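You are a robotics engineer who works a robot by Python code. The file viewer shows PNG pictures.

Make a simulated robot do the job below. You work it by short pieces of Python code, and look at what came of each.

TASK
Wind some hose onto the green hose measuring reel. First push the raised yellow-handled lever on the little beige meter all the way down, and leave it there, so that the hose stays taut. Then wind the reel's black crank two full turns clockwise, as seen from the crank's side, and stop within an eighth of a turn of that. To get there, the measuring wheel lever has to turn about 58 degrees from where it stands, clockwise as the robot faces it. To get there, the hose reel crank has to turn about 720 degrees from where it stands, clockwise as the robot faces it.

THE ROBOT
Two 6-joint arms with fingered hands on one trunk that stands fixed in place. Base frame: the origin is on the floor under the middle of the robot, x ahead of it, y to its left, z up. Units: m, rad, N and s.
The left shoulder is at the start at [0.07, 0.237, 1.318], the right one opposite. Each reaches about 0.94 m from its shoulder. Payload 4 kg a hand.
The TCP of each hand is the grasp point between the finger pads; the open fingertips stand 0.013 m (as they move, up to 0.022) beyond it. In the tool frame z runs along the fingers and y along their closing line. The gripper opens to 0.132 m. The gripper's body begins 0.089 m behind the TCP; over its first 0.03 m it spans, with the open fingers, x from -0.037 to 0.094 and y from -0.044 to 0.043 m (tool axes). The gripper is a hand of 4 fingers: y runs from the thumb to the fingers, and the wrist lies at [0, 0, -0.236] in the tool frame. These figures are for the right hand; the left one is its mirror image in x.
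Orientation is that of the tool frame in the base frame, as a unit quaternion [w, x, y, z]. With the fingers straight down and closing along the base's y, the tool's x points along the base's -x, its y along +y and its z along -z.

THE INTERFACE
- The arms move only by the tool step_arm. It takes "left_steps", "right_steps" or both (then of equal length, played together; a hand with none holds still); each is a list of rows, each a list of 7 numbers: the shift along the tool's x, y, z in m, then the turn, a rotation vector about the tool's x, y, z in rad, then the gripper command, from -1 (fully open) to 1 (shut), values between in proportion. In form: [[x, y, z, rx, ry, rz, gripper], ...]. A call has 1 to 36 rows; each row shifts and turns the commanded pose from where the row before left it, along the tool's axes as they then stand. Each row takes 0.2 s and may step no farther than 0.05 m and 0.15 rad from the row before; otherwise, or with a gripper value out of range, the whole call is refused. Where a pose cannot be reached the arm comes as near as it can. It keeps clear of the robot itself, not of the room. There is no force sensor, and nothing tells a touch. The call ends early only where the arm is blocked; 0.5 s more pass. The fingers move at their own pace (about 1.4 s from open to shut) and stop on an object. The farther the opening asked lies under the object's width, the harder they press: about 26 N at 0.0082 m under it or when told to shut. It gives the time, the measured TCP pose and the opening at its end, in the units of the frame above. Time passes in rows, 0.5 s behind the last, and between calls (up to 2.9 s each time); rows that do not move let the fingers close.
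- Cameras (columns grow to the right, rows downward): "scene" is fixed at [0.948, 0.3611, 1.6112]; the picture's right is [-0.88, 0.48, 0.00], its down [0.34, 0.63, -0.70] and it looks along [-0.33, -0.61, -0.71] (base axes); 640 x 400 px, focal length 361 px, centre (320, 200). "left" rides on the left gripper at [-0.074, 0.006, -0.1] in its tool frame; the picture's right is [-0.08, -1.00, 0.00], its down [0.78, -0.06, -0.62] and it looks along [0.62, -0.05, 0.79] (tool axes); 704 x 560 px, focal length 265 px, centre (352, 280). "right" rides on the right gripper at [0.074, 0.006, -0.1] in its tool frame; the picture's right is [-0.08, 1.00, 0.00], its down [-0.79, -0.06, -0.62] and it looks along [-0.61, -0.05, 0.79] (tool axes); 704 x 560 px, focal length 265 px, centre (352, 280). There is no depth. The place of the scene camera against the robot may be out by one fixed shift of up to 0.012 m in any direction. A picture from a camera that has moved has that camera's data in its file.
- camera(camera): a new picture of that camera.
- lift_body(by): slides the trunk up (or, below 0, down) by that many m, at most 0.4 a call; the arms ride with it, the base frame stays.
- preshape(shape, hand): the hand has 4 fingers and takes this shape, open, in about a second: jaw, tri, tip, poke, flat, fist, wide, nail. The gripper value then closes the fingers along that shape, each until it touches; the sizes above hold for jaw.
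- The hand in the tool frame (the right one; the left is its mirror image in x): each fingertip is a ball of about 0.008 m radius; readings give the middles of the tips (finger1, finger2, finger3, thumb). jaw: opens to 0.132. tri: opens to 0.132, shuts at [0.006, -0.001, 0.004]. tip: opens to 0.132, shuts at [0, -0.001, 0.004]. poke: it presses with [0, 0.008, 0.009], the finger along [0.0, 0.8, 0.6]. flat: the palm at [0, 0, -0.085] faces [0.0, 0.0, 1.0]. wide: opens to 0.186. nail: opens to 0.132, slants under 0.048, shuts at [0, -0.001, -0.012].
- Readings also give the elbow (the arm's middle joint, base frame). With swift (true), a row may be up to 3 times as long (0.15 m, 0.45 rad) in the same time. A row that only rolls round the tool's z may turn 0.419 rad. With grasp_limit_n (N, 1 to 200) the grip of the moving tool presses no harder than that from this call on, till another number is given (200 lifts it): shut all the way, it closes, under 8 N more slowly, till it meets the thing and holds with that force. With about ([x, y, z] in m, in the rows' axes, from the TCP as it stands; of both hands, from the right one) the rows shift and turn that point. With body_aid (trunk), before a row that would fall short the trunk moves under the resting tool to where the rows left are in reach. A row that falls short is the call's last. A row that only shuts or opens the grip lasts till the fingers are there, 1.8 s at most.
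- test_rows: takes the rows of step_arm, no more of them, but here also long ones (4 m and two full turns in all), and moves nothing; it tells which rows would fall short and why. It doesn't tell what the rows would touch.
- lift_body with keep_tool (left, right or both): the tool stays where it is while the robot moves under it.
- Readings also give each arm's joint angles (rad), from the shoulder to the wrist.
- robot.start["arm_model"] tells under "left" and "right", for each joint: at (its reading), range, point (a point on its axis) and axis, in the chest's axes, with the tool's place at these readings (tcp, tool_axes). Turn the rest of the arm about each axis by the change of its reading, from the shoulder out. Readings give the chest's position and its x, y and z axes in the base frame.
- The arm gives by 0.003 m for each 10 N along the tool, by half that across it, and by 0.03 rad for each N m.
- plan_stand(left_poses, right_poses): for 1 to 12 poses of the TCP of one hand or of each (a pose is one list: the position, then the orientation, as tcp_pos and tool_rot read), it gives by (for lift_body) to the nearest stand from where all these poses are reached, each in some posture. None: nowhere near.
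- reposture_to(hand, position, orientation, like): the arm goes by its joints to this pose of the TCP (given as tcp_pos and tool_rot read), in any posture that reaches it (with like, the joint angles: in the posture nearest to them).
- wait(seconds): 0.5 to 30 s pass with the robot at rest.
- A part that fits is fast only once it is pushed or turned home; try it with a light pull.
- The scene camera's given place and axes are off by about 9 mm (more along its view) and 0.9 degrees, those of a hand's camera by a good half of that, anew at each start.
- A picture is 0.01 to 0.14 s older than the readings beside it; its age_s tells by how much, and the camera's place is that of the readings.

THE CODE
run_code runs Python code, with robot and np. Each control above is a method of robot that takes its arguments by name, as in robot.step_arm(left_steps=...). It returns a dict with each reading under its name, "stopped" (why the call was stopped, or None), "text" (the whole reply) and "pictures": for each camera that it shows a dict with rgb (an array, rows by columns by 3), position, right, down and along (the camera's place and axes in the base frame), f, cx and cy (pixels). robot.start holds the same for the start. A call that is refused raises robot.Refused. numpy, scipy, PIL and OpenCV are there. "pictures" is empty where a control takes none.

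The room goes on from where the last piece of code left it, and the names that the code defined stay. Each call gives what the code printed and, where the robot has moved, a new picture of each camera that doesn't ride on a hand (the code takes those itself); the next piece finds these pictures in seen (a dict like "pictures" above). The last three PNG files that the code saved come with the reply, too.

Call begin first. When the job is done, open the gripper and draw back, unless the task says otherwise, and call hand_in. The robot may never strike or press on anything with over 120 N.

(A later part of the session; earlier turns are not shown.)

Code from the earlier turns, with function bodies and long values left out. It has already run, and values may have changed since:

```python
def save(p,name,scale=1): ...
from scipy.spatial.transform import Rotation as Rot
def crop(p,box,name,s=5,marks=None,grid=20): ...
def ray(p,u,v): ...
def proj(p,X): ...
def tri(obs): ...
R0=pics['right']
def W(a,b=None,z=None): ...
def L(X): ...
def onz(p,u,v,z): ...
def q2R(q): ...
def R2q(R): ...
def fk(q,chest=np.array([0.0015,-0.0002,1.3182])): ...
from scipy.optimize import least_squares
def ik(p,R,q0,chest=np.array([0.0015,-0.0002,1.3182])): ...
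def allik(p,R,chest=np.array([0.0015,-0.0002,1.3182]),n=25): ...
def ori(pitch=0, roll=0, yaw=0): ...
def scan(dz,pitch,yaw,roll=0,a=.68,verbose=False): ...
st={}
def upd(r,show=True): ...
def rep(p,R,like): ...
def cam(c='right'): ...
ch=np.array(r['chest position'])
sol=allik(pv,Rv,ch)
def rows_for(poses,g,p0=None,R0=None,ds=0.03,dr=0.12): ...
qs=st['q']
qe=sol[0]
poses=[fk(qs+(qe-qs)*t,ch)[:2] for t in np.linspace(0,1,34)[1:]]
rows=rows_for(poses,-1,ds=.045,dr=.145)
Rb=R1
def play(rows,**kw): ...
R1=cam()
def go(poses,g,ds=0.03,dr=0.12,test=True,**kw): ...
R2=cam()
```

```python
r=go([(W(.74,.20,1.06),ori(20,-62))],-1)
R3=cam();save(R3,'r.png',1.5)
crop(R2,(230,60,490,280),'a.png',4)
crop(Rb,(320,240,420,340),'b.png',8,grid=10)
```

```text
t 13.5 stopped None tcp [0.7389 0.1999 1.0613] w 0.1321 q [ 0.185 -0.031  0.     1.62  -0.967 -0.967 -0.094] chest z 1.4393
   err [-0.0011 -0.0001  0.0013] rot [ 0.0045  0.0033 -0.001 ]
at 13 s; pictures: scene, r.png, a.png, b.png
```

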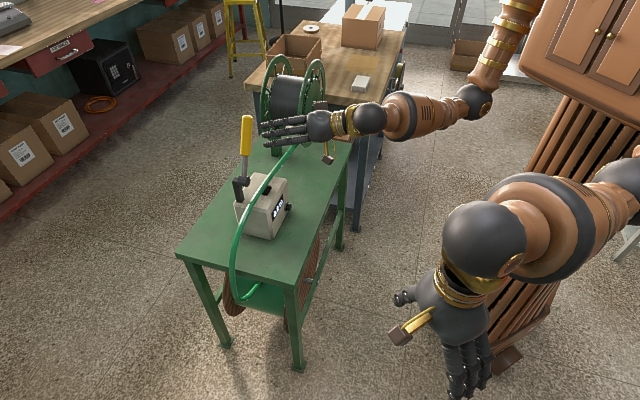

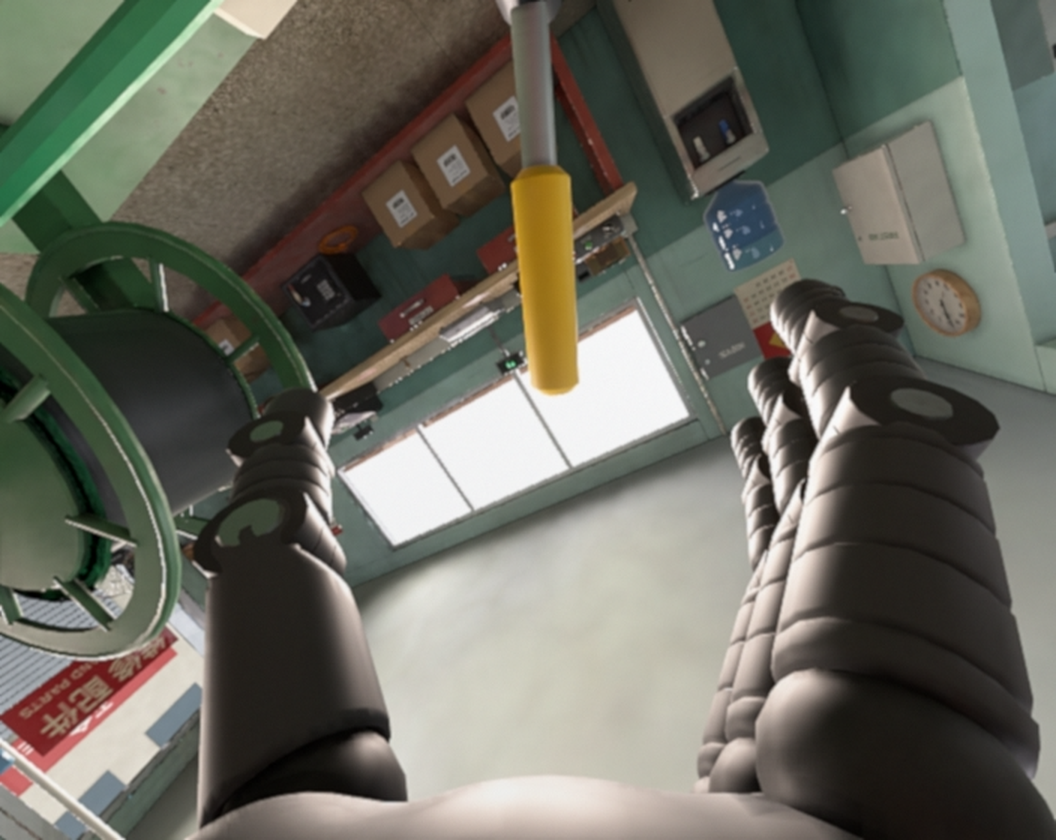

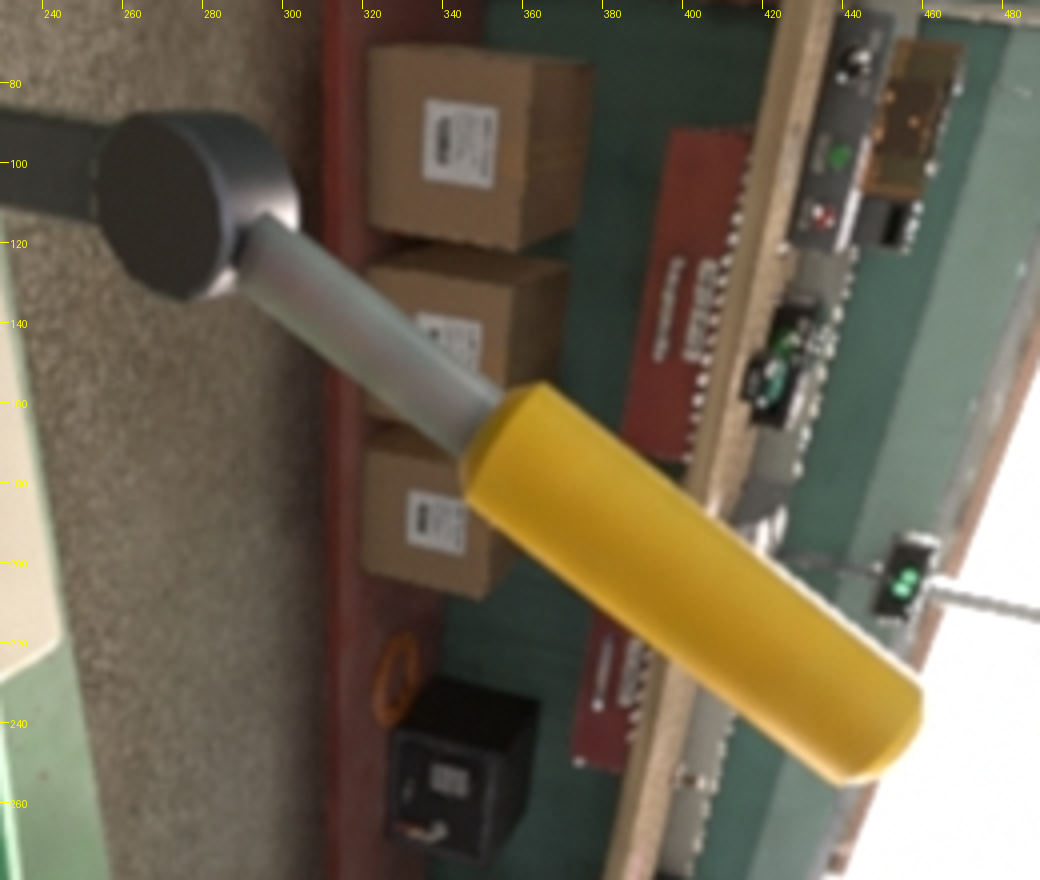

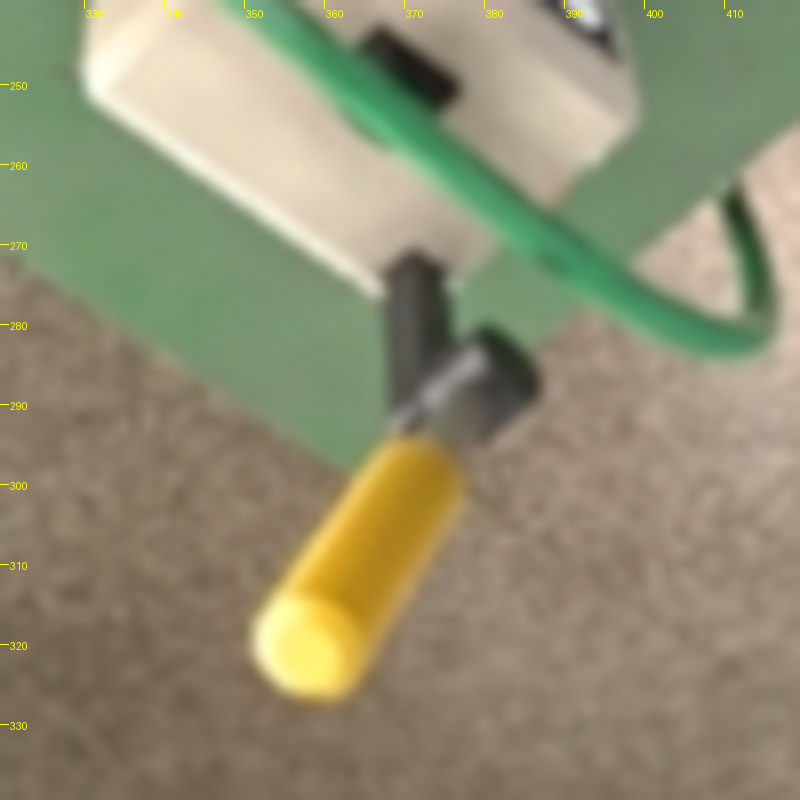

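```python
tip,e=tri([(R0,358.5,376.5),(Rb,357.5,321),(R2,452,246),(R3,370.5,260),(R1,313,138)]);print(L(tip),e)
yb,e=tri([(R2,353.5,167),(R3,360.5,113),(R0,376,338)]);print(L(yb),e)
pf,e=tri([(R2,269,111),(Rb,383,284),(R0,388.5,319)]);print('pivot front',L(pf),e)
pc,e=tri([(R2,280,110),(Rb,379,287.5),(R0,384,323)]);print('pivot c',L(pc),e)
d=L(tip)-L(yb);print(np.degrees(np.arctan2(d[2],-d[1])),np.linalg.norm(d));d=L(tip)-L(pc);print(np.degrees(np.arctan2(d[2],-d[1])),np.linalg.norm(d))
print('dia',39/264.6*((yb-R3['position'])@R3['along']))
```

```text
[0.8426 0.1835 1.0796] [array([ 1.3, -0.1]), array([-0.1,  1.4]), array([-3.7, -0.7]), array([-1.8,  1.1]), array([0.7, 1.5])]
[0.8421 0.2308 0.9814] [array([-5.9,  0.2]), array([-2.,  3.]), array([0.6, 2.5])]
pivot front [0.8281 0.2615 0.9148] [array([-4.,  3.]), array([-0.2,  1.3]), array([0.3, 0.2])]
pivot c [0.8425 0.2615 0.916 ] [array([-3.5,  2.8]), array([-0.1,  1.4]), array([0.3, 0. ])]
64.25918595344064 0.10904394834133369
64.50964894348664 0.18125874263733396
dia 0.028129653612749817
at 13 s; pictures: none, as the robot has not moved
```

```python
PV=np.array([.842,.261,.916])
def lev(ang,rad=.138,depth=.004,pitch=15):
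    Ra=Rot.from_rotvec(W(1,0,0)*np.radians(-ang)).as_matrix()
    R=Ra@ori(pitch,0)
    p=W(PV)+Ra@W(0,-rad,0)+R[:,2]*depth
    return p,R
print(L(lev(64.3)[0]),L(lev(6)[0]))
for ang in [64.3,35,6,0]:
    print(ang,ik(*lev(ang),st['q'],ch))
r=go([lev(64.3,depth=-.07)],-0.3)
r=go([lev(64.3,depth=.004)],-0.3,ds=.015)
print(r['right_fingertips'])
R4=cam();save(R4,'r.png',1.5)
crop(cam('scene'),(200,80,360,240),'a.png',5)
```

```text
[0.8459 0.2002 1.0399] [0.8459 0.1236 0.9294]
64.3 (array([ 0.5484,  0.0313,  0.    ,  0.8722, -1.5068, -0.9934,  0.541 ]), np.float64(1.6994756115201519e-09))
35 (array([ 0.3806,  0.1274,  0.    ,  1.057 , -1.2808, -0.8651,  0.9321]), np.float64(4.224039180194627e-11))
6 (array([ 0.3194,  0.1866,  0.    ,  0.9647, -1.313 , -0.6774,  1.5827]), np.float64(6.695784471047076e-10))
0 (array([ 0.3253,  0.1907,  0.    ,  0.9095, -1.3766, -0.6361,  1.7653]), np.float64(2.707756664296365e-14))
t 15.1 stopped None tcp [0.7751 0.2186 1.0473] w 0.0848 q [ 0.405 -0.082  0.     1.11  -1.546 -1.058  0.431] chest z 1.4392
   err [ 0.0007  0.0011 -0.0009] rot [-0.003   0.0014 -0.0005]
t 16.7 stopped None tcp [0.8461 0.2017 1.0398] w 0.0847 q [ 0.552  0.033  0.     0.862 -1.508 -0.993  0.545] chest z 1.4393
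   err [ 0.0003  0.0014 -0.0001] rot [-0.003   0.0014 -0.0005]
[[0.0222, 0.0509, 0.0042], [0.0002, 0.0512, 0.0047], [-0.0223, 0.0513, 0.0054], [0.001, -0.0521, 0.0036]]
at 17 s; pictures: scene, r.png, a.png
```

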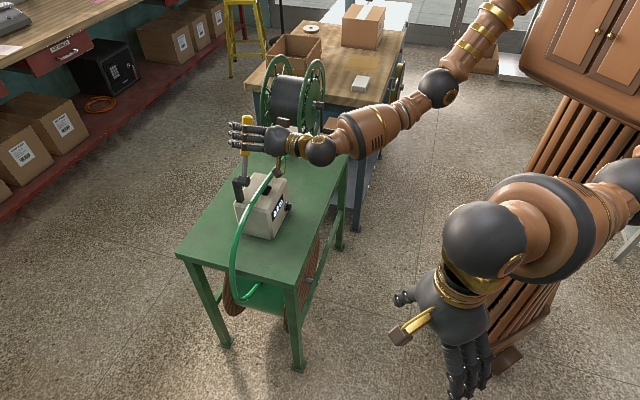

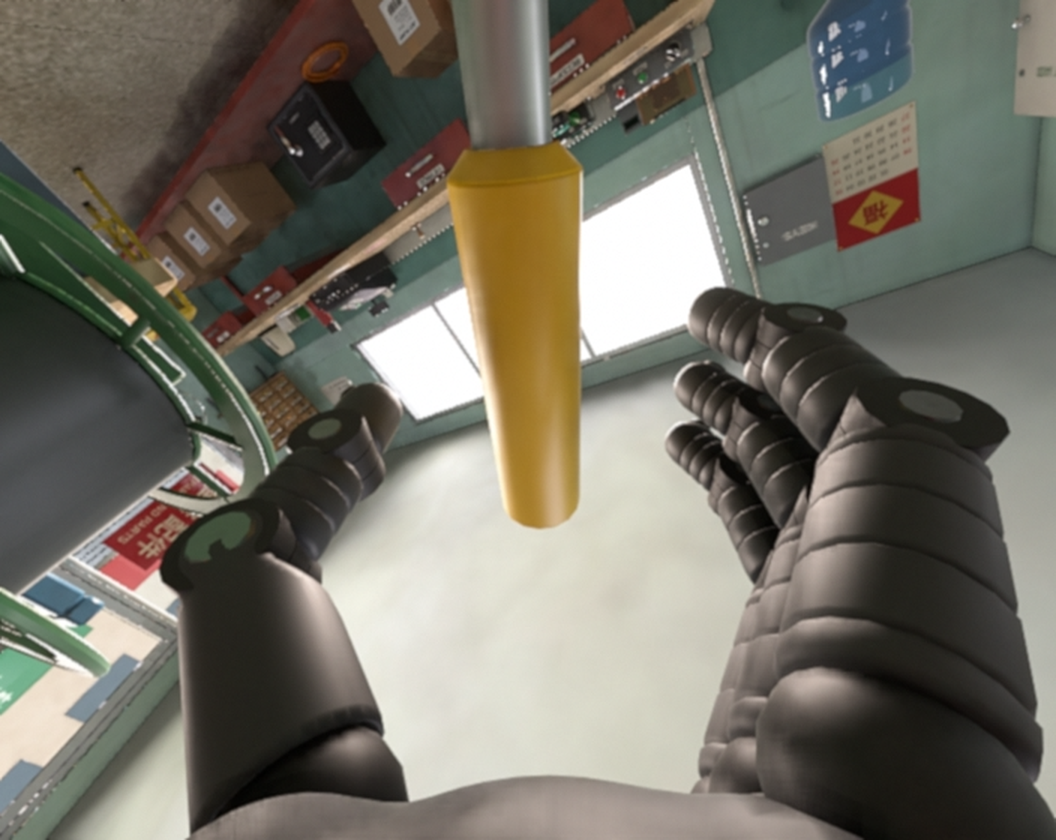

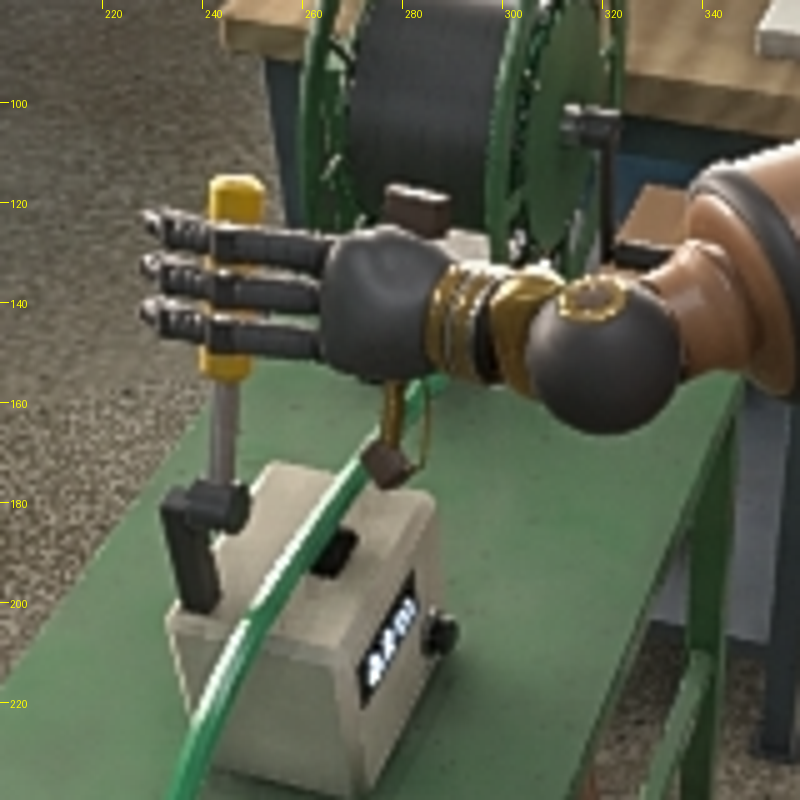

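```python
tip,e=tri([(R0,358.5,376.5),(Rb,357.5,321),(R2,452,246),(R3,370.5,260),(R1,313,138),(R4,361,340)]);print(L(tip),e)
print(proj(R4,st['p']+st['R']@np.array([.0222,.0509,.0042])),proj(R4,st['p']+st['R']@np.array([.001,-.0521,.0036])))
r=go([lev(64.3,depth=.001)],-0.3)
r=play([[0,0,0,0,0,0,1]],grasp_limit_n=12)
print(r['right_fingertips'])
R5=cam();save(R5,'r0.png',1)
r=go([lev(a,depth=.001) for a in np.linspace(64.3,35,11)[1:]],1)
print(r['right_fingertips'])
R5=cam();save(R5,'r.png',1)
crop(cam('scene'),(200,80,360,240),'a.png',5)
```

```text
[0.8419 0.1836 1.08  ] [array([1.6, 0. ]), array([0.2, 1.4]), array([-3.2, -0.3]), array([-1.5,  1.7]), array([0.9, 1.7]), array([-1.9, -2.5])]
[470.8113 211.5607] [245.634  269.3445]
t 17.4 stopped None tcp [0.8441 0.1995 1.0409] w 0.0847 q [ 0.546  0.028  0.     0.874 -1.508 -0.997  0.539] chest z 1.4393
   err [ 0.0011 -0.0014  0.0007] rot [-0.0021  0.0027  0.0018]
t 20.7 stopped None tcp [0.8446 0.2007 1.0398] w 0.0232 q [ 0.548  0.03   0.     0.873 -1.508 -0.995  0.541] chest z 1.4396
   err [ 0.0016 -0.0002 -0.0004] rot [-0.0021  0.0027  0.0018]
[[0.0228, 0.0178, 0.0046], [0.0007, 0.0171, 0.0048], [-0.0228, 0.0169, 0.0054], [-0.0002, -0.0217, 0.0025]]
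t 23.1 stopped None tcp [0.8432 0.1476 0.9959] w 0.0226 q [ 0.379  0.126  0.     1.058 -1.293 -0.867  0.939] chest z 1.4396
   err [ 0.0003 -0.0002  0.001 ] rot [-0.0023 -0.0051  0.0025]
[[0.0233, 0.017, 0.0046], [0.0007, 0.0171, 0.0048], [-0.0228, 0.0169, 0.0054], [-0.0002, -0.0217, 0.0025]]
at 23 s; pictures: scene, r0.png, r.png, a.png
```

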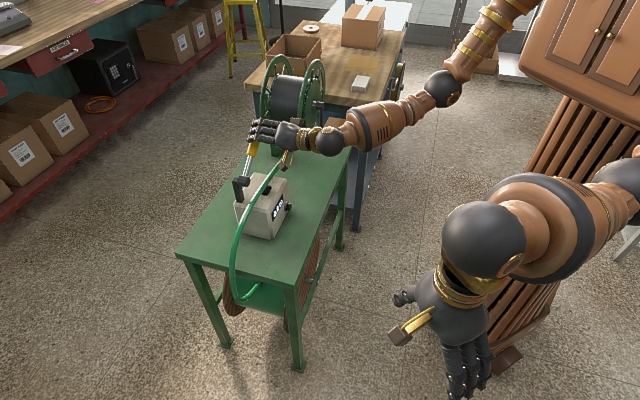

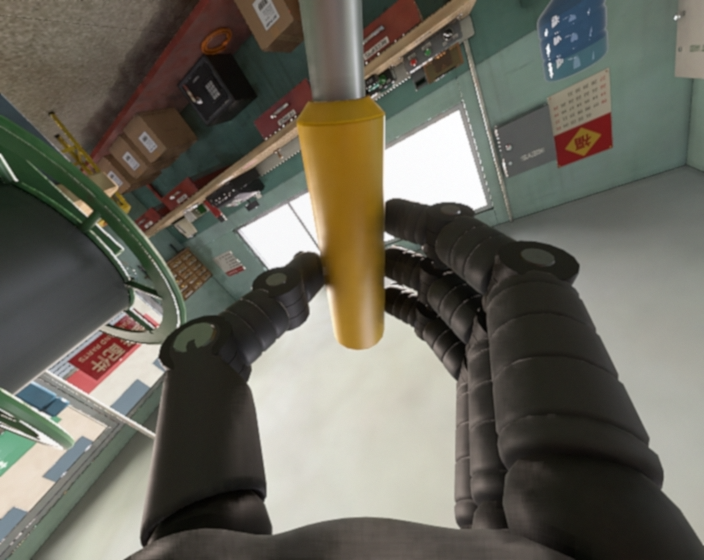

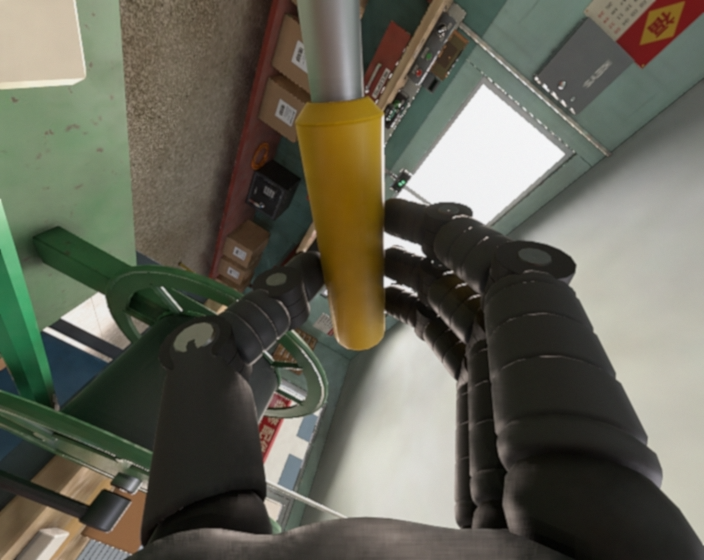

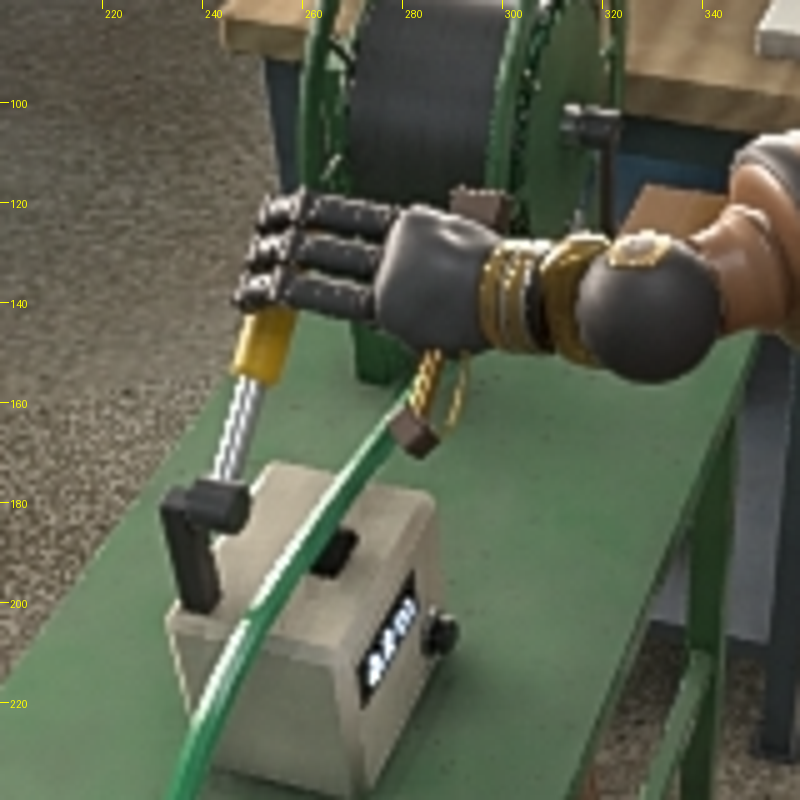

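```python
def levang():
    d=L(st['p']+st['R']@np.array([0,0,-.001]))-PV
    return np.degrees(np.arctan2(d[2],-d[1]))
r=go([lev(a,depth=.001) for a in np.linspace(35,10,10)[1:]],1);print(levang())
for a in [7,5,3]:
    r=go([lev(a,depth=.001)],1);print(a,levang(),r['right_fingertips'])
    if levang()-a>1.2: break
R6=cam();save(R6,'r.png',1)
crop(cam('scene'),(200,80,360,240),'a.png',5)
```

```text
t 25.3 stopped None tcp [0.8442 0.1248 0.9392] w 0.0226 q [ 0.318  0.18   0.     0.998 -1.283 -0.712  1.468] chest z 1.4392
   err [ 0.0012 -0.0002 -0.0005] rot [-0.0023  0.0017 -0.0041]
9.77542003579235
t 25.9 stopped None tcp [0.8434 0.123  0.9323] w 0.0226 q [ 0.318  0.183  0.     0.976 -1.306 -0.693  1.555] chest z 1.4392
   err [ 0.0005 -0.001  -0.0003] rot [-0.0007  0.0018 -0.0078]
7 6.845929257836399 [[0.0232, 0.0173, 0.0051], [0.0007, 0.0171, 0.0048], [-0.0228, 0.0169, 0.0054], [-0.0002, -0.0217, 0.0025]]
t 26.5 stopped None tcp [0.8433 0.1229 0.9282] w 0.0226 q [ 0.314  0.187  0.     0.963 -1.325 -0.672  1.614] chest z 1.4391
   err [ 0.0003 -0.0006  0.0004] rot [-0.0008 -0.0014 -0.0024]
5 5.154807918090458 [[0.0235, 0.0184, 0.0063], [0.0007, 0.0171, 0.0048], [-0.0228, 0.0169, 0.0054], [-0.0002, -0.0217, 0.0025]]
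t 26.9 stopped None tcp [0.8436 0.1223 0.9219] w 0.0226 q [ 0.316  0.188  0.     0.942 -1.347 -0.66   1.676] chest z 1.4392
   err [ 0.0006 -0.0008 -0.0011] rot [-0.0016 -0.0016 -0.0011]
3 2.542503924096465 [[0.0235, 0.0184, 0.0063], [0.0007, 0.0171, 0.0048], [-0.0228, 0.0169, 0.0054], [-0.0002, -0.0217, 0.0025]]
at 27 s; pictures: scene, r.png, a.png
```

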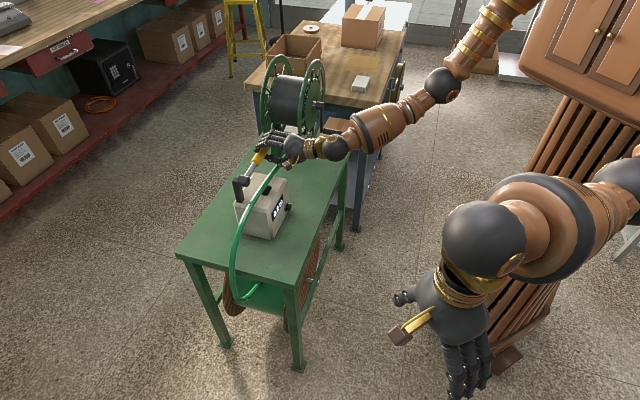

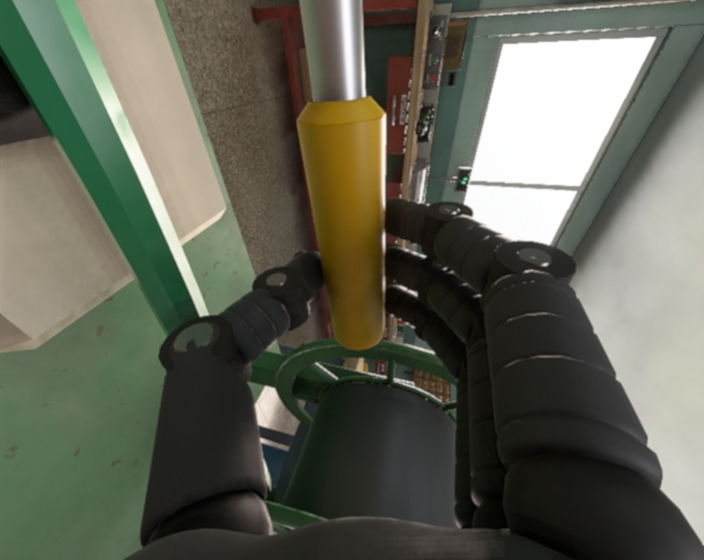

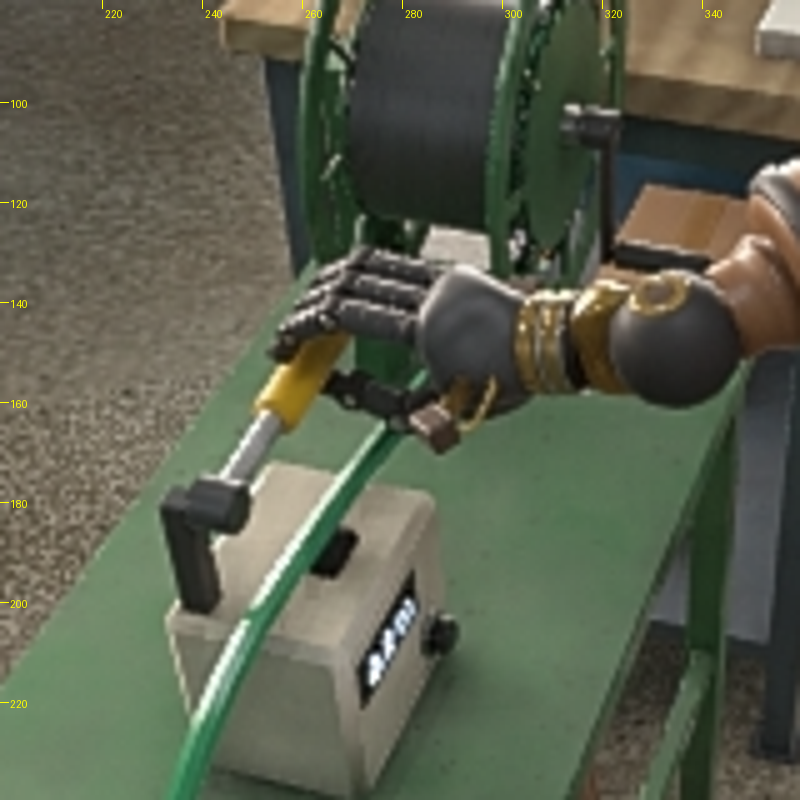

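```python
def on_toolx(p,u,v,x=0):
    o,d=ray(p,u,v);n=st['R'][:,0];t=(x-(o-st['p'])@n)/(d@n);X=o+d*t
    return X,st['R'].T@(X-st['p'])
for uv in [(195,340),(162,360),(145,535),(280,280)]:
    X,tl=on_toolx(R6,*uv);print(uv,L(X),tl)
def on_a(p,u,v,a):
    o,d=ray(p,u,v);o=L(o);d=L(d);return o+d*(a-o[0])/d[0]
for uv in [(170,290),(100,150)]:
    print('hose',[on_a(R6,*uv,a) for a in (.80,.82)])
print([on_a(R2,*uv,a) for uv in [(222,260),(233,340)] for a in (.80,.82)])
```

```text
(195, 340) [0.7951 0.1199 0.8756] [ 0.     -0.0573 -0.0349]
(162, 360) [0.7849 0.1196 0.87  ] [ 0.     -0.0653 -0.0433]
(145, 535) [0.7471 0.1214 0.9035] [-0.     -0.0426 -0.0885]
(280, 280) [0.8344 0.1207 0.8911] [-0.     -0.0321 -0.0009]
hose [array([0.8   , 0.1397, 0.8706]), array([0.82  , 0.1164, 0.8387])]
hose [array([0.8   , 0.1846, 0.8756]), array([0.82  , 0.1792, 0.8457])]
[array([0.8   , 0.1249, 0.8644]), array([0.82  , 0.1058, 0.8426]), array([ 0.8   , -0.0157,  0.8477]), array([ 0.82  , -0.0507,  0.824 ])]
at 27 s; pictures: none, as the robot has not moved
```

```python
for a in [1.5,0,-1.5,-3]:
    r=go([lev(a,depth=.001)],1);print(a,levang(),r['right_fingertips'])
    if levang()-a>1.0 or r['right_fingertips'][2][1]>0.020: break
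R7=cam();save(R7,'r.png',1)
crop(cam('scene'),(200,80,360,240),'a.png',5)
```

```text
t 27.5 stopped None tcp [0.8432 0.1218 0.9209] w 0.0225 q [ 0.319  0.19   0.     0.929 -1.37  -0.651  1.728] chest z 1.4401
   err [ 0.0002 -0.0013  0.0015] rot [-0.0019 -0.0062 -0.0018]
1.5 2.1195094953449356 [[0.0235, 0.0184, 0.0063], [-0.0003, 0.0182, 0.0044], [-0.0229, 0.0178, 0.0049], [-0.0002, -0.0217, 0.0025]]
t 28.0 stopped None tcp [0.8446 0.1216 0.9215] w 0.0226 q [ 0.321  0.19   0.     0.92  -1.379 -0.644  1.761] chest z 1.4392
   err [ 0.0016 -0.0014  0.0058] rot [-0.0027 -0.0076 -0.0039]
0 2.3630581310015684 [[0.0235, 0.0184, 0.0063], [0.0001, 0.0182, 0.0053], [-0.0225, 0.0189, 0.0055], [0.0004, -0.0216, 0.0028]]
at 28 s; pictures: scene, r.png, a.png
```

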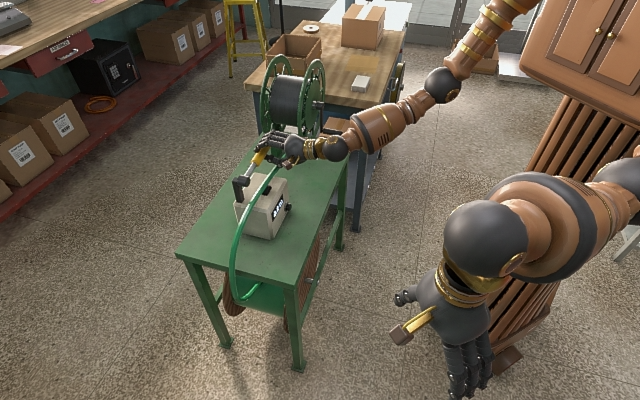

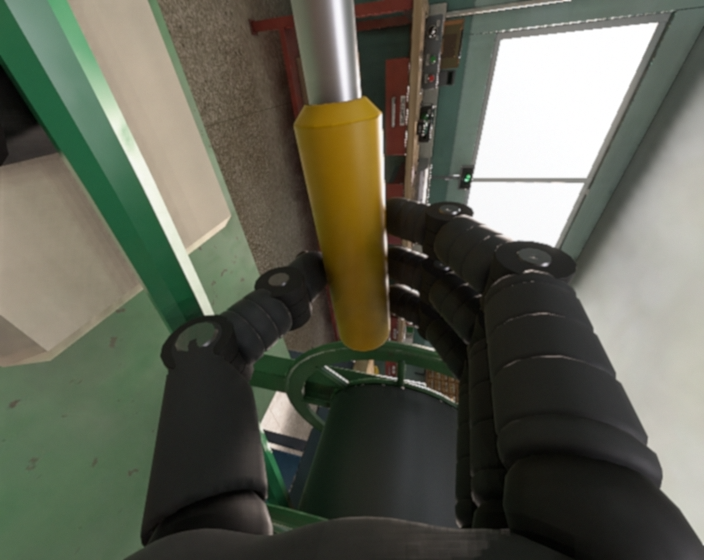

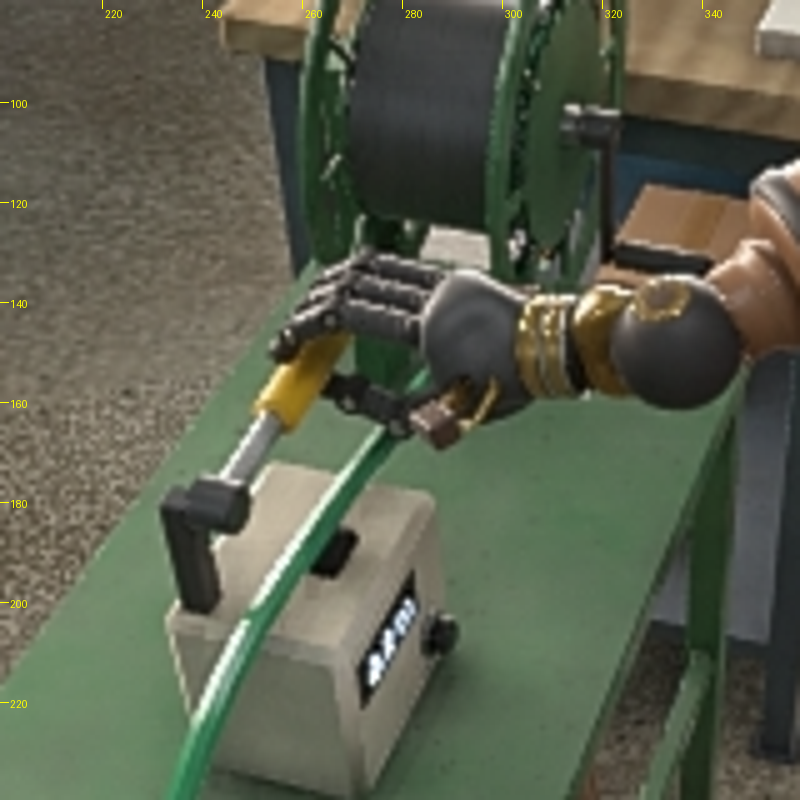

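```python
r=go([lev(1.7,depth=.001)],1)
r=play([[0,0,0,0,0,0,0.0]])
r=go([lev(1.7,depth=-.09)],0.0,ds=.015)
r=go([(W(.72,.22,1.03),ori(20,-10))],-1)
R8=cam();save(R8,'r.png',1.5)
crop(cam('scene'),(200,80,360,240),'a.png',5)
```

```text
t 28.5 stopped None tcp [0.8446 0.1216 0.9217] w 0.0224 q [ 0.319  0.188  0.     0.934 -1.356 -0.654  1.712] chest z 1.4391
   err [ 0.0016 -0.0014  0.0019] rot [ 0.0002 -0.0013 -0.0049]
t 29.9 stopped None tcp [0.842  0.1229 0.9195] w 0.065 q [ 0.316  0.185  0.     0.934 -1.353 -0.653  1.71 ] chest z 1.4406
   err [-0.0009 -0.0002 -0.0003] rot [ 0.0039  0.0036 -0.003 ]
t 31.8 stopped None tcp [0.7539 0.1235 0.9429] w 0.0653 q [ 0.075  0.098  0.     1.347 -1.241 -0.766  1.48 ] chest z 1.4406
   err [-0.0011 -0.0003 -0.0005] rot [ 0.0039  0.0036 -0.003 ]
t 33.3 stopped None tcp [0.7179 0.2207 1.0301] w 0.1322 q [ 0.178 -0.106  0.     1.531 -1.108 -0.922  0.918] chest z 1.4405
   err [-0.0021  0.0007  0.0001] rot [-0.0013 -0.0001 -0.0074]
at 33 s; pictures: scene, r.png, a.png
```

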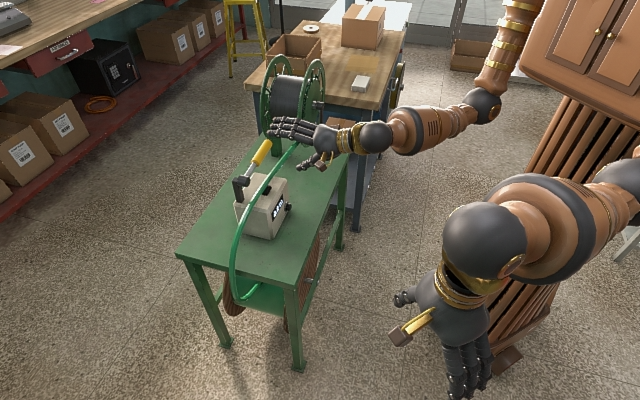

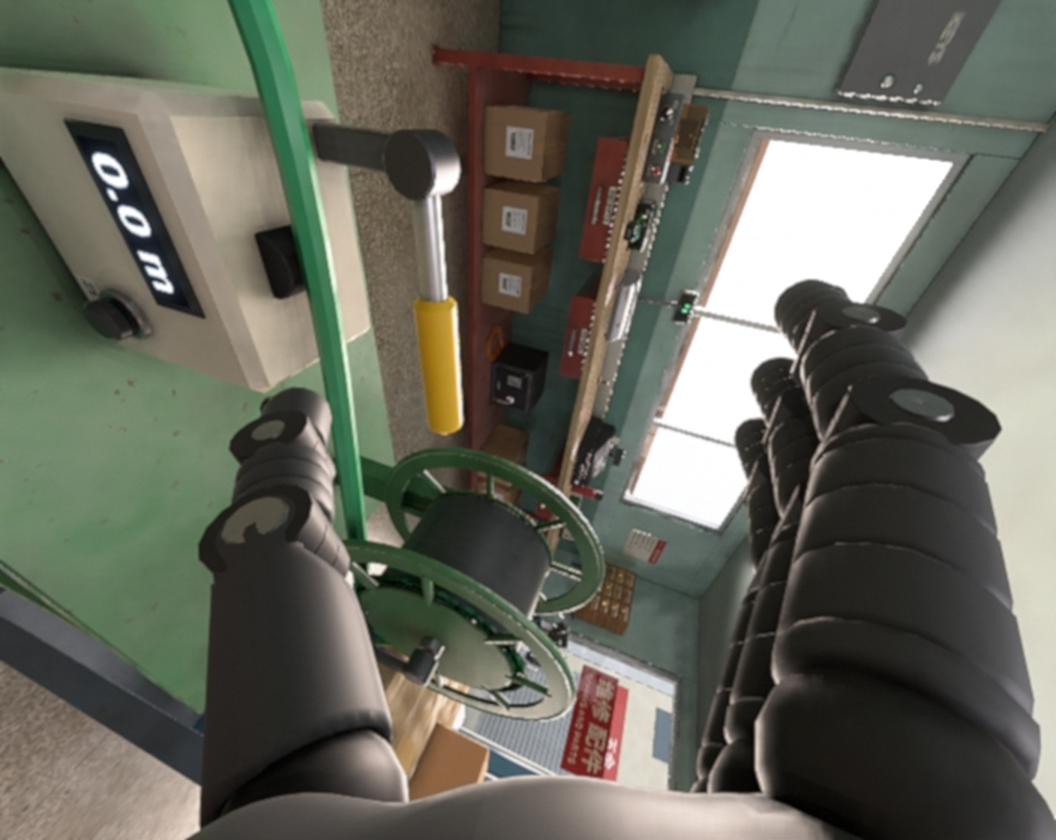

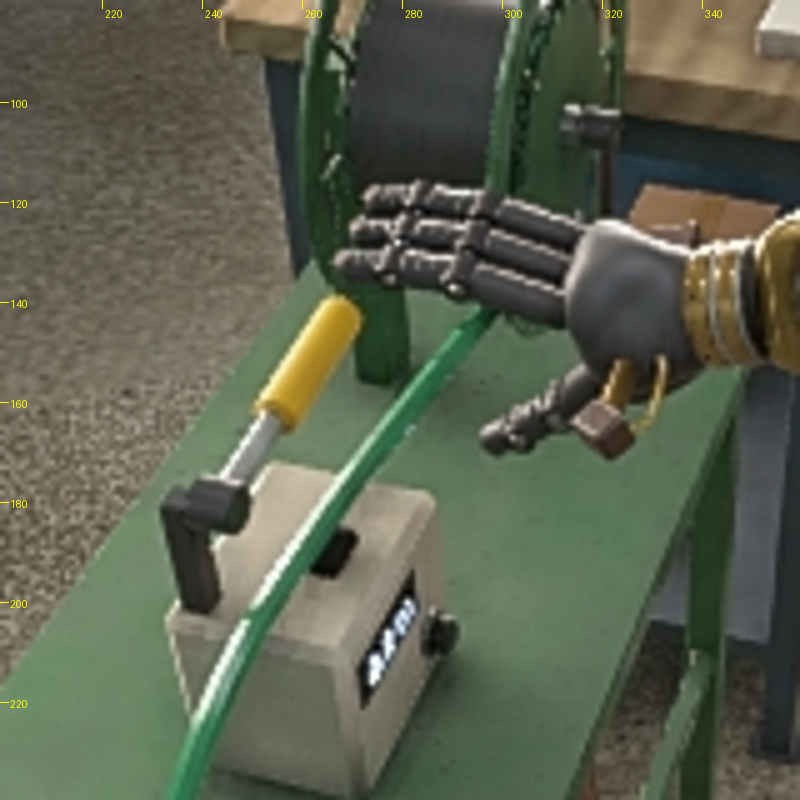

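```python
r=go([(W(.66,.06,.95),ori(5,0)),(W(.66,-.04,.89),ori(0,0))],-1)
C1=cam();save(C1,'c1.png',1.5)
r=go([(W(.61,-.08,.86),ori(0,0)),(W(.61,-.154,.836),ori(0,0))],-1)
C2=cam();save(C2,'c2.png',1.5)
```

```text
t 36.0 stopped None tcp [ 0.6589 -0.0402  0.8892] w 0.1322 q [-0.298  0.19   0.     1.312 -1.887 -0.885  2.313] chest z 1.4406
   err [-0.0011 -0.0002 -0.0008] rot [-0.0037 -0.0015 -0.005 ]
t 37.6 stopped None tcp [ 0.6087 -0.1532  0.8358] w 0.1322 q [-0.424  0.255  0.     1.127 -2.023 -1.005  2.663] chest z 1.4406
   err [-0.0013  0.0008 -0.0002] rot [-0.0018 -0.0008 -0.0031]
at 38 s; pictures: scene, c1.png, c2.png
```

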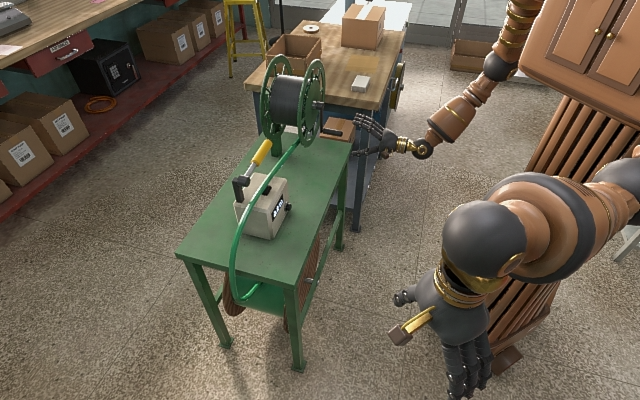

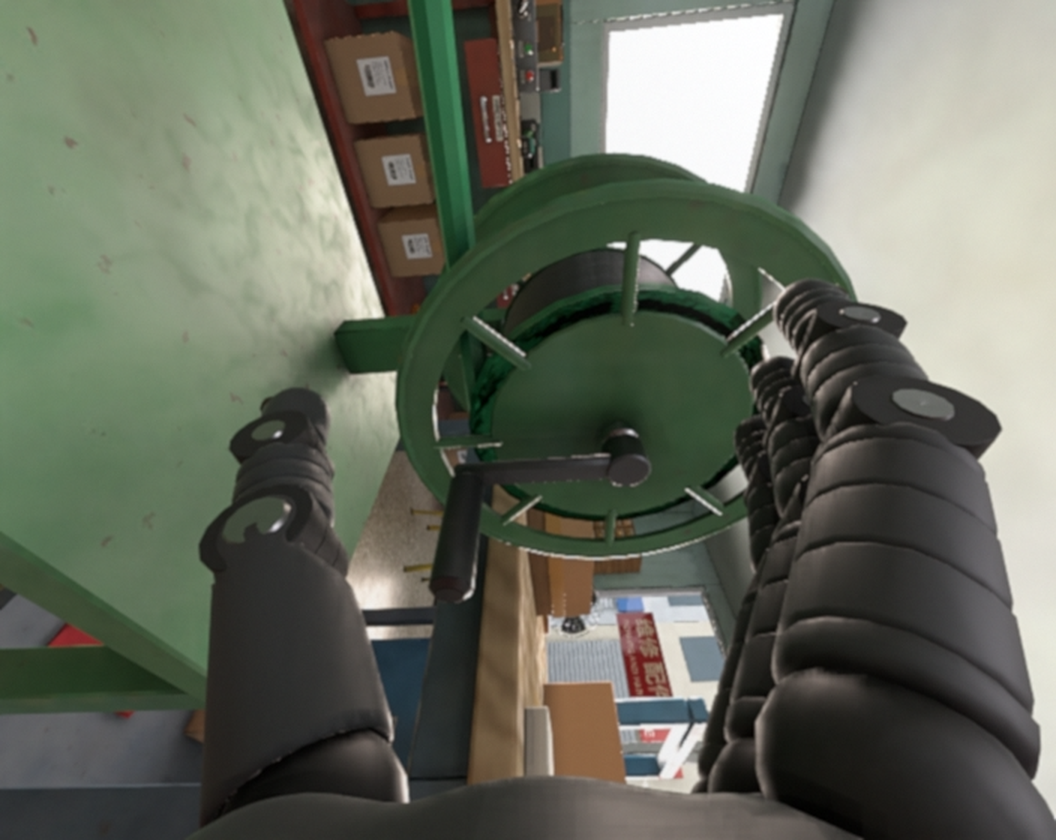

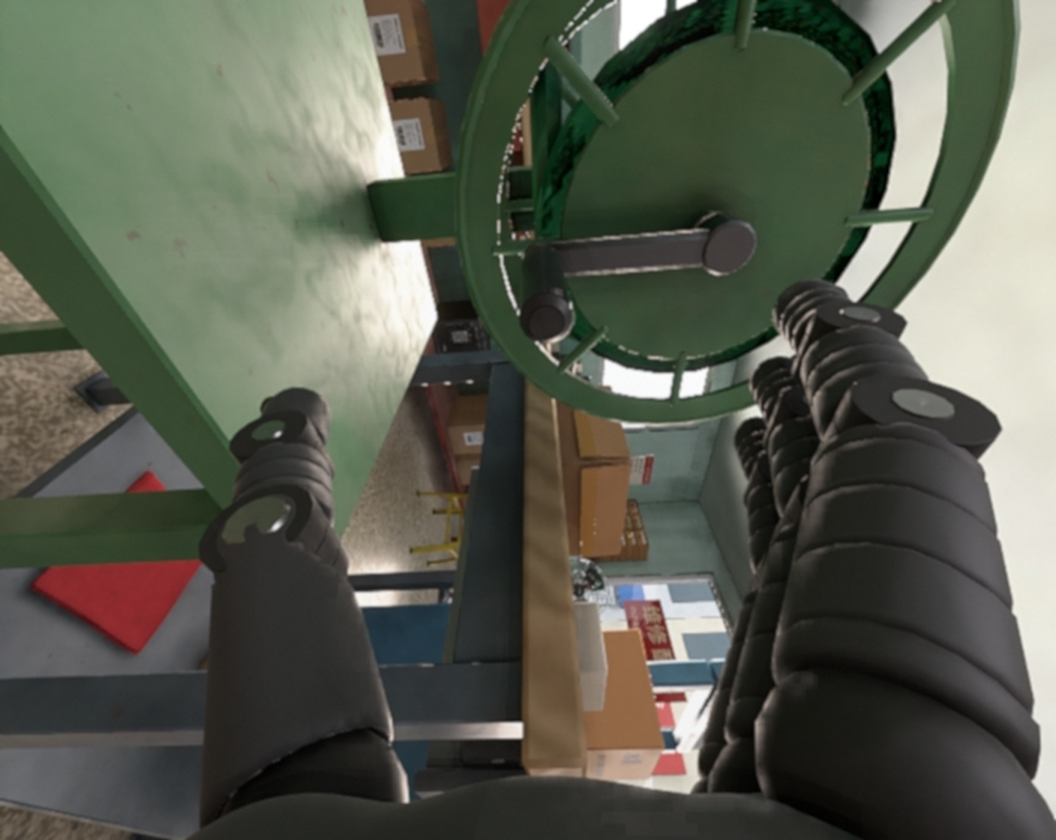

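```python
r=go([(W(.61,-.154,.90),ori(0,-80))],-1)
C3=cam();save(C3,'c3.png',1.5)
r=go([(W(.61,-.154,.90),ori(0,-170))],-1)
C4=cam();save(C4,'c4.png',1.5)
```

```text
t 40.3 stopped None tcp [ 0.609  -0.153   0.8983] w 0.1322 q [-0.585  0.323  0.     1.464 -1.826 -0.962  1.051] chest z 1.4406
   err [-0.001   0.001  -0.0017] rot [-0.0036  0.0019 -0.0013]
t 43.6 stopped None tcp [ 0.6078 -0.1541  0.8998] w 0.1322 q [-0.581  0.319  0.     1.464 -1.824 -0.963 -0.524] chest z 1.4406
   err [-0.0022 -0.0001 -0.0002] rot [-0.0022  0.0055 -0.0025]
at 44 s; pictures: scene, c3.png, c4.png
```

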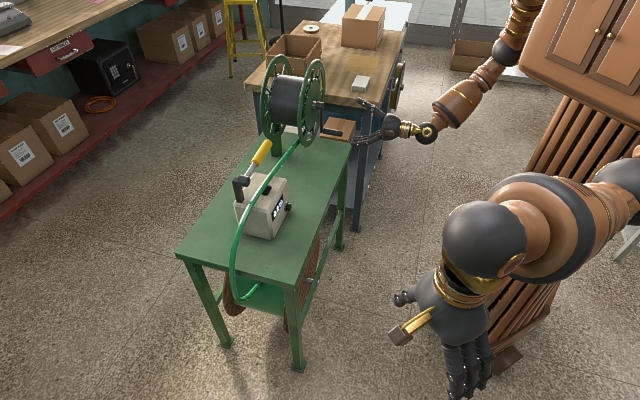

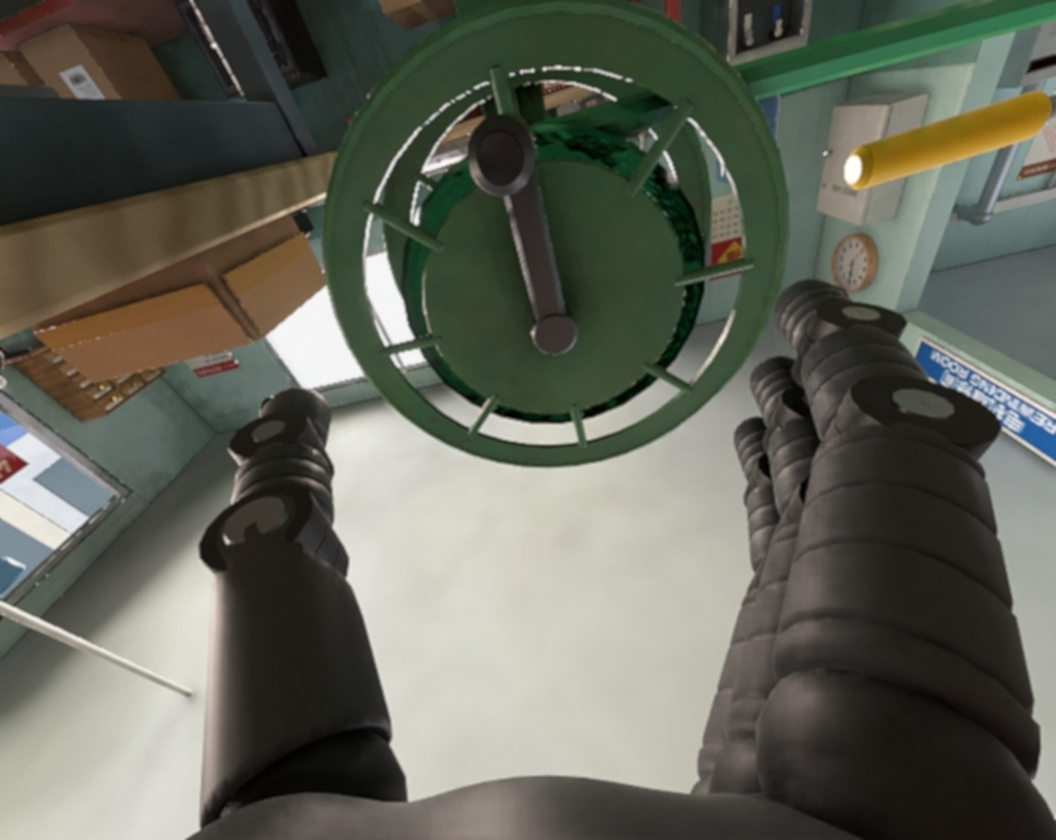

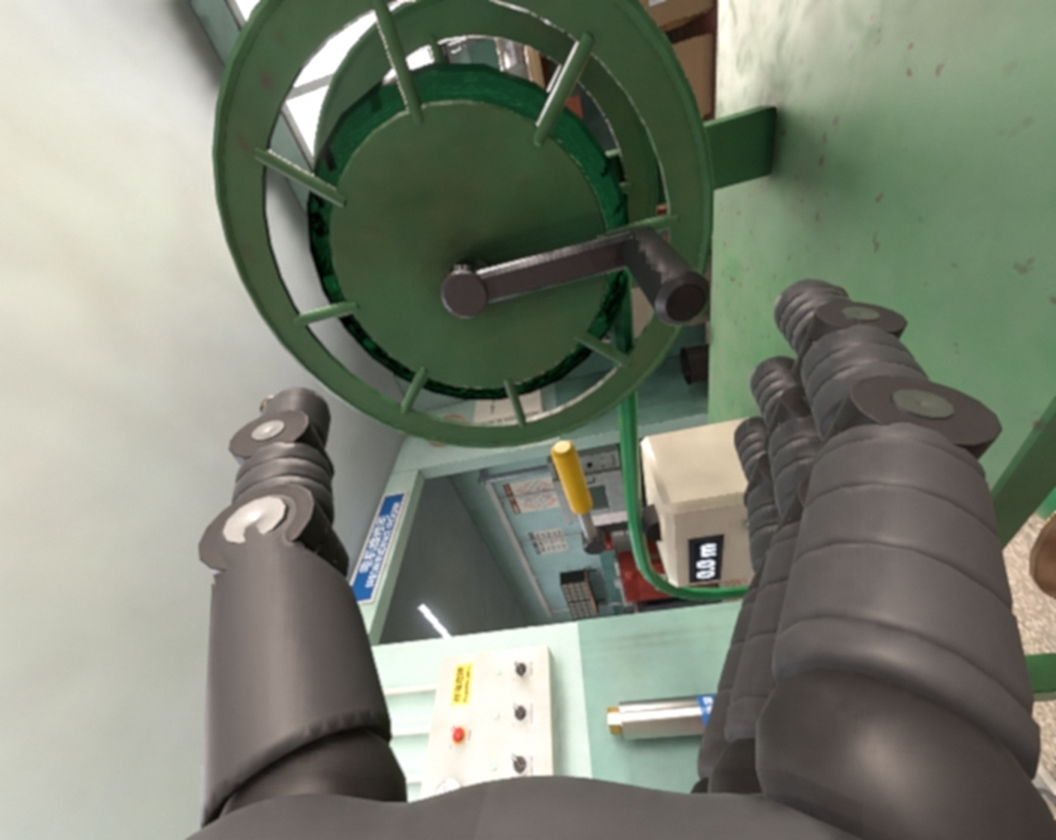

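```python
V=[C1,C2,C3,C4]
ob={
'hub':[(629,469),(729,247),(554,335),(464,295)],
'hend':[(450,588),(546,320),(498,152),(684,302)],
'iL':[(629,324),(741,46),(677,282),(508,381)],
'iUL':[(725,353),(847,101),(646,367),(423,370)],
'iU':[None,(847,219),(576,405),(355,308)],
'iUR':[(686,489),None,(496,398),(344,203)],
'iR':[(612,511),(682,354),(440,341),(417,121)],
'iDR':[(541,497),(604,329),(442,249),(538,143)],
'iDL':[(528,366),(613,122),(633,192),(578,339)],
'oL':[(634,233),None,(752,265),(522,423)],
'oU':[None,(933,214),(582,446),(298,320)],
'oUR':[(722,513),None,(472,433),(256,153)],
'oR':[(609,545),(674,403),(383,351),None],
'oDR':[(504,523),(560,370),(367,205),(588,35)],
'oD':[(438,446),(497,249),(496,67),(675,218)],
'oDL':[(466,319),(549,40),(688,106),(628,362)],
}
obs={k:[(V[i],u[0]/1.5,u[1]/1.5) for i,u in enumerate(v) if u] for k,v in ob.items()}
obs['hub']+= [(R0,223.5,155.5)]
obs['hend']+= [(R0,270,100)]
obs['tip0']=[(R0,359,377),(Rb,358,321.5),(R2,452.5,246.5),(R3,370.5,260),(R1,313,138),(R4,361,340)]
obs['pf']=[(R2,269.5,111.5),(Rb,383.5,284.5),(R0,389,319.5)]
def corr(p,x):
    M=np.c_[p['right'],p['down'],p['along']]
    U,_,Vt=np.linalg.svd(M);M=U@Vt
    M2=M@Rot.from_rotvec(x[3:6]).as_matrix()
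    return dict(p,position=np.array(p['position'])+M@x[:3],right=M2[:,0],down=M2[:,1],along=M2[:,2])
def resid(x):
    out=[]
    for k,o in obs.items():
        oo=[(corr(p,x),u,v) for p,u,v in o]
        X,_=tri(oo)
        out+= [proj(p,X)-np.array([u,v]) for p,u,v in oo]
    return np.r_[np.concatenate(out),x[:3]/.004,x[3:6]/.008]
print(np.sqrt(np.mean(resid(np.zeros(6))**2)))
s=least_squares(resid,np.zeros(6),x_scale=.003,loss='soft_l1');CX=s.x;print(CX,np.sqrt(np.mean(resid(CX)**2)))
Q={}
for k,o in obs.items():
    X,e=tri([(corr(p,CX),u,v) for p,u,v in o]);Q[k]=L(X);print(k,Q[k],np.abs(e).max())
sp=np.array([Q[k] for k in Q if k[0] in 'io'])
u_,s_,vt=np.linalg.svd(sp-sp.mean(0));print('normal',vt[2],s_)
```

```text
3.0329869044675823
[-0.0032 -0.0018  0.0051 -0.0066  0.0003 -0.0006] 0.9160187601789885
hub [ 0.7377 -0.1499  0.9411] 2.2
hend [ 0.6655 -0.1502  0.8397] 2.0
iL [ 0.7713 -0.0669  0.9404] 0.9
iUL [ 0.773  -0.0909  1.0001] 1.2
iU [ 0.7734 -0.1479  1.024 ] 1.2
iUR [ 0.769  -0.2069  0.997 ] 1.3
iR [ 0.7714 -0.2317  0.9412] 1.6
iDR [ 0.7695 -0.2068  0.8832] 1.8
iDL [ 0.7705 -0.0901  0.8819] 1.9
oL [ 0.7749 -0.0204  0.9413] 1.6
oU [ 0.7722 -0.1494  1.0688] 3.7
oUR [ 0.7712 -0.2394  1.0308] 0.9
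oR [ 0.769  -0.2744  0.9398] 0.6
oDR [ 0.7728 -0.2409  0.8508] 1.5
oD [ 0.7732 -0.1505  0.813 ] 1.6
oDL [ 0.7746 -0.0585  0.8497] 1.8
tip0 [0.8439 0.1809 1.079 ] 2.3
pf [0.8304 0.2601 0.9157] 0.3
normal [ 0.9999 -0.015   0.0019] [0.2982 0.2688 0.0053]
at 44 s; pictures: none, as the robot has not moved
```

```python
HC=np.array([-.150,.941]);RAD=.1015
def crank(t,a=.702,roll=-15):
    t=np.radians(t)
    return W(a,HC[0]+RAD*np.sin(t),HC[1]-RAD*np.cos(t)),ori(0,roll)
r=go([(W(.61,-.15,.88),ori(0,-90)),crank(0,a=.61)],-0.2)
r=go([crank(0)],-0.2,ds=.015)
print(robot.test_rows(right_steps=rows_for([crank(t) for t in range(10,361,10)],-0.2))['text'])
C5=cam();save(C5,'r.png',1.5)
print(proj(corr(C5,CX),W(Q['hend']))*1.5,proj(corr(C5,CX),W(Q['hub']))*1.5)
crop(cam('scene'),(250,40,450,200),'a.png',5)
```

```text
t 48.5 stopped None tcp [ 0.6087 -0.1502  0.8396] w 0.078 q [-0.429  0.253  0.     1.147 -2.018 -1.004  2.396] chest z 1.4406
   err [-0.0013 -0.0002  0.0001] rot [ 0.0039 -0.004  -0.0019]
t 50.4 stopped None tcp [ 0.6998 -0.1491  0.8407] w 0.078 q [-0.243  0.346  0.     0.956 -2.    -0.923  2.454] chest z 1.4406
   err [-0.0022  0.0009  0.0012] rot [ 0.0026 -0.0033 -0.0007]
every row is in reach
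right fingertips at the last pose, as now bent (base frame): [[0.417, -0.58, 0.879], [0.401, -0.596, 0.885], [0.385, -0.611, 0.891], [0.383, -0.613, 0.792]]
[539.2927 507.491 ] [779.8477 394.1411]
at 50 s; pictures: scene, r.png, a.png
```

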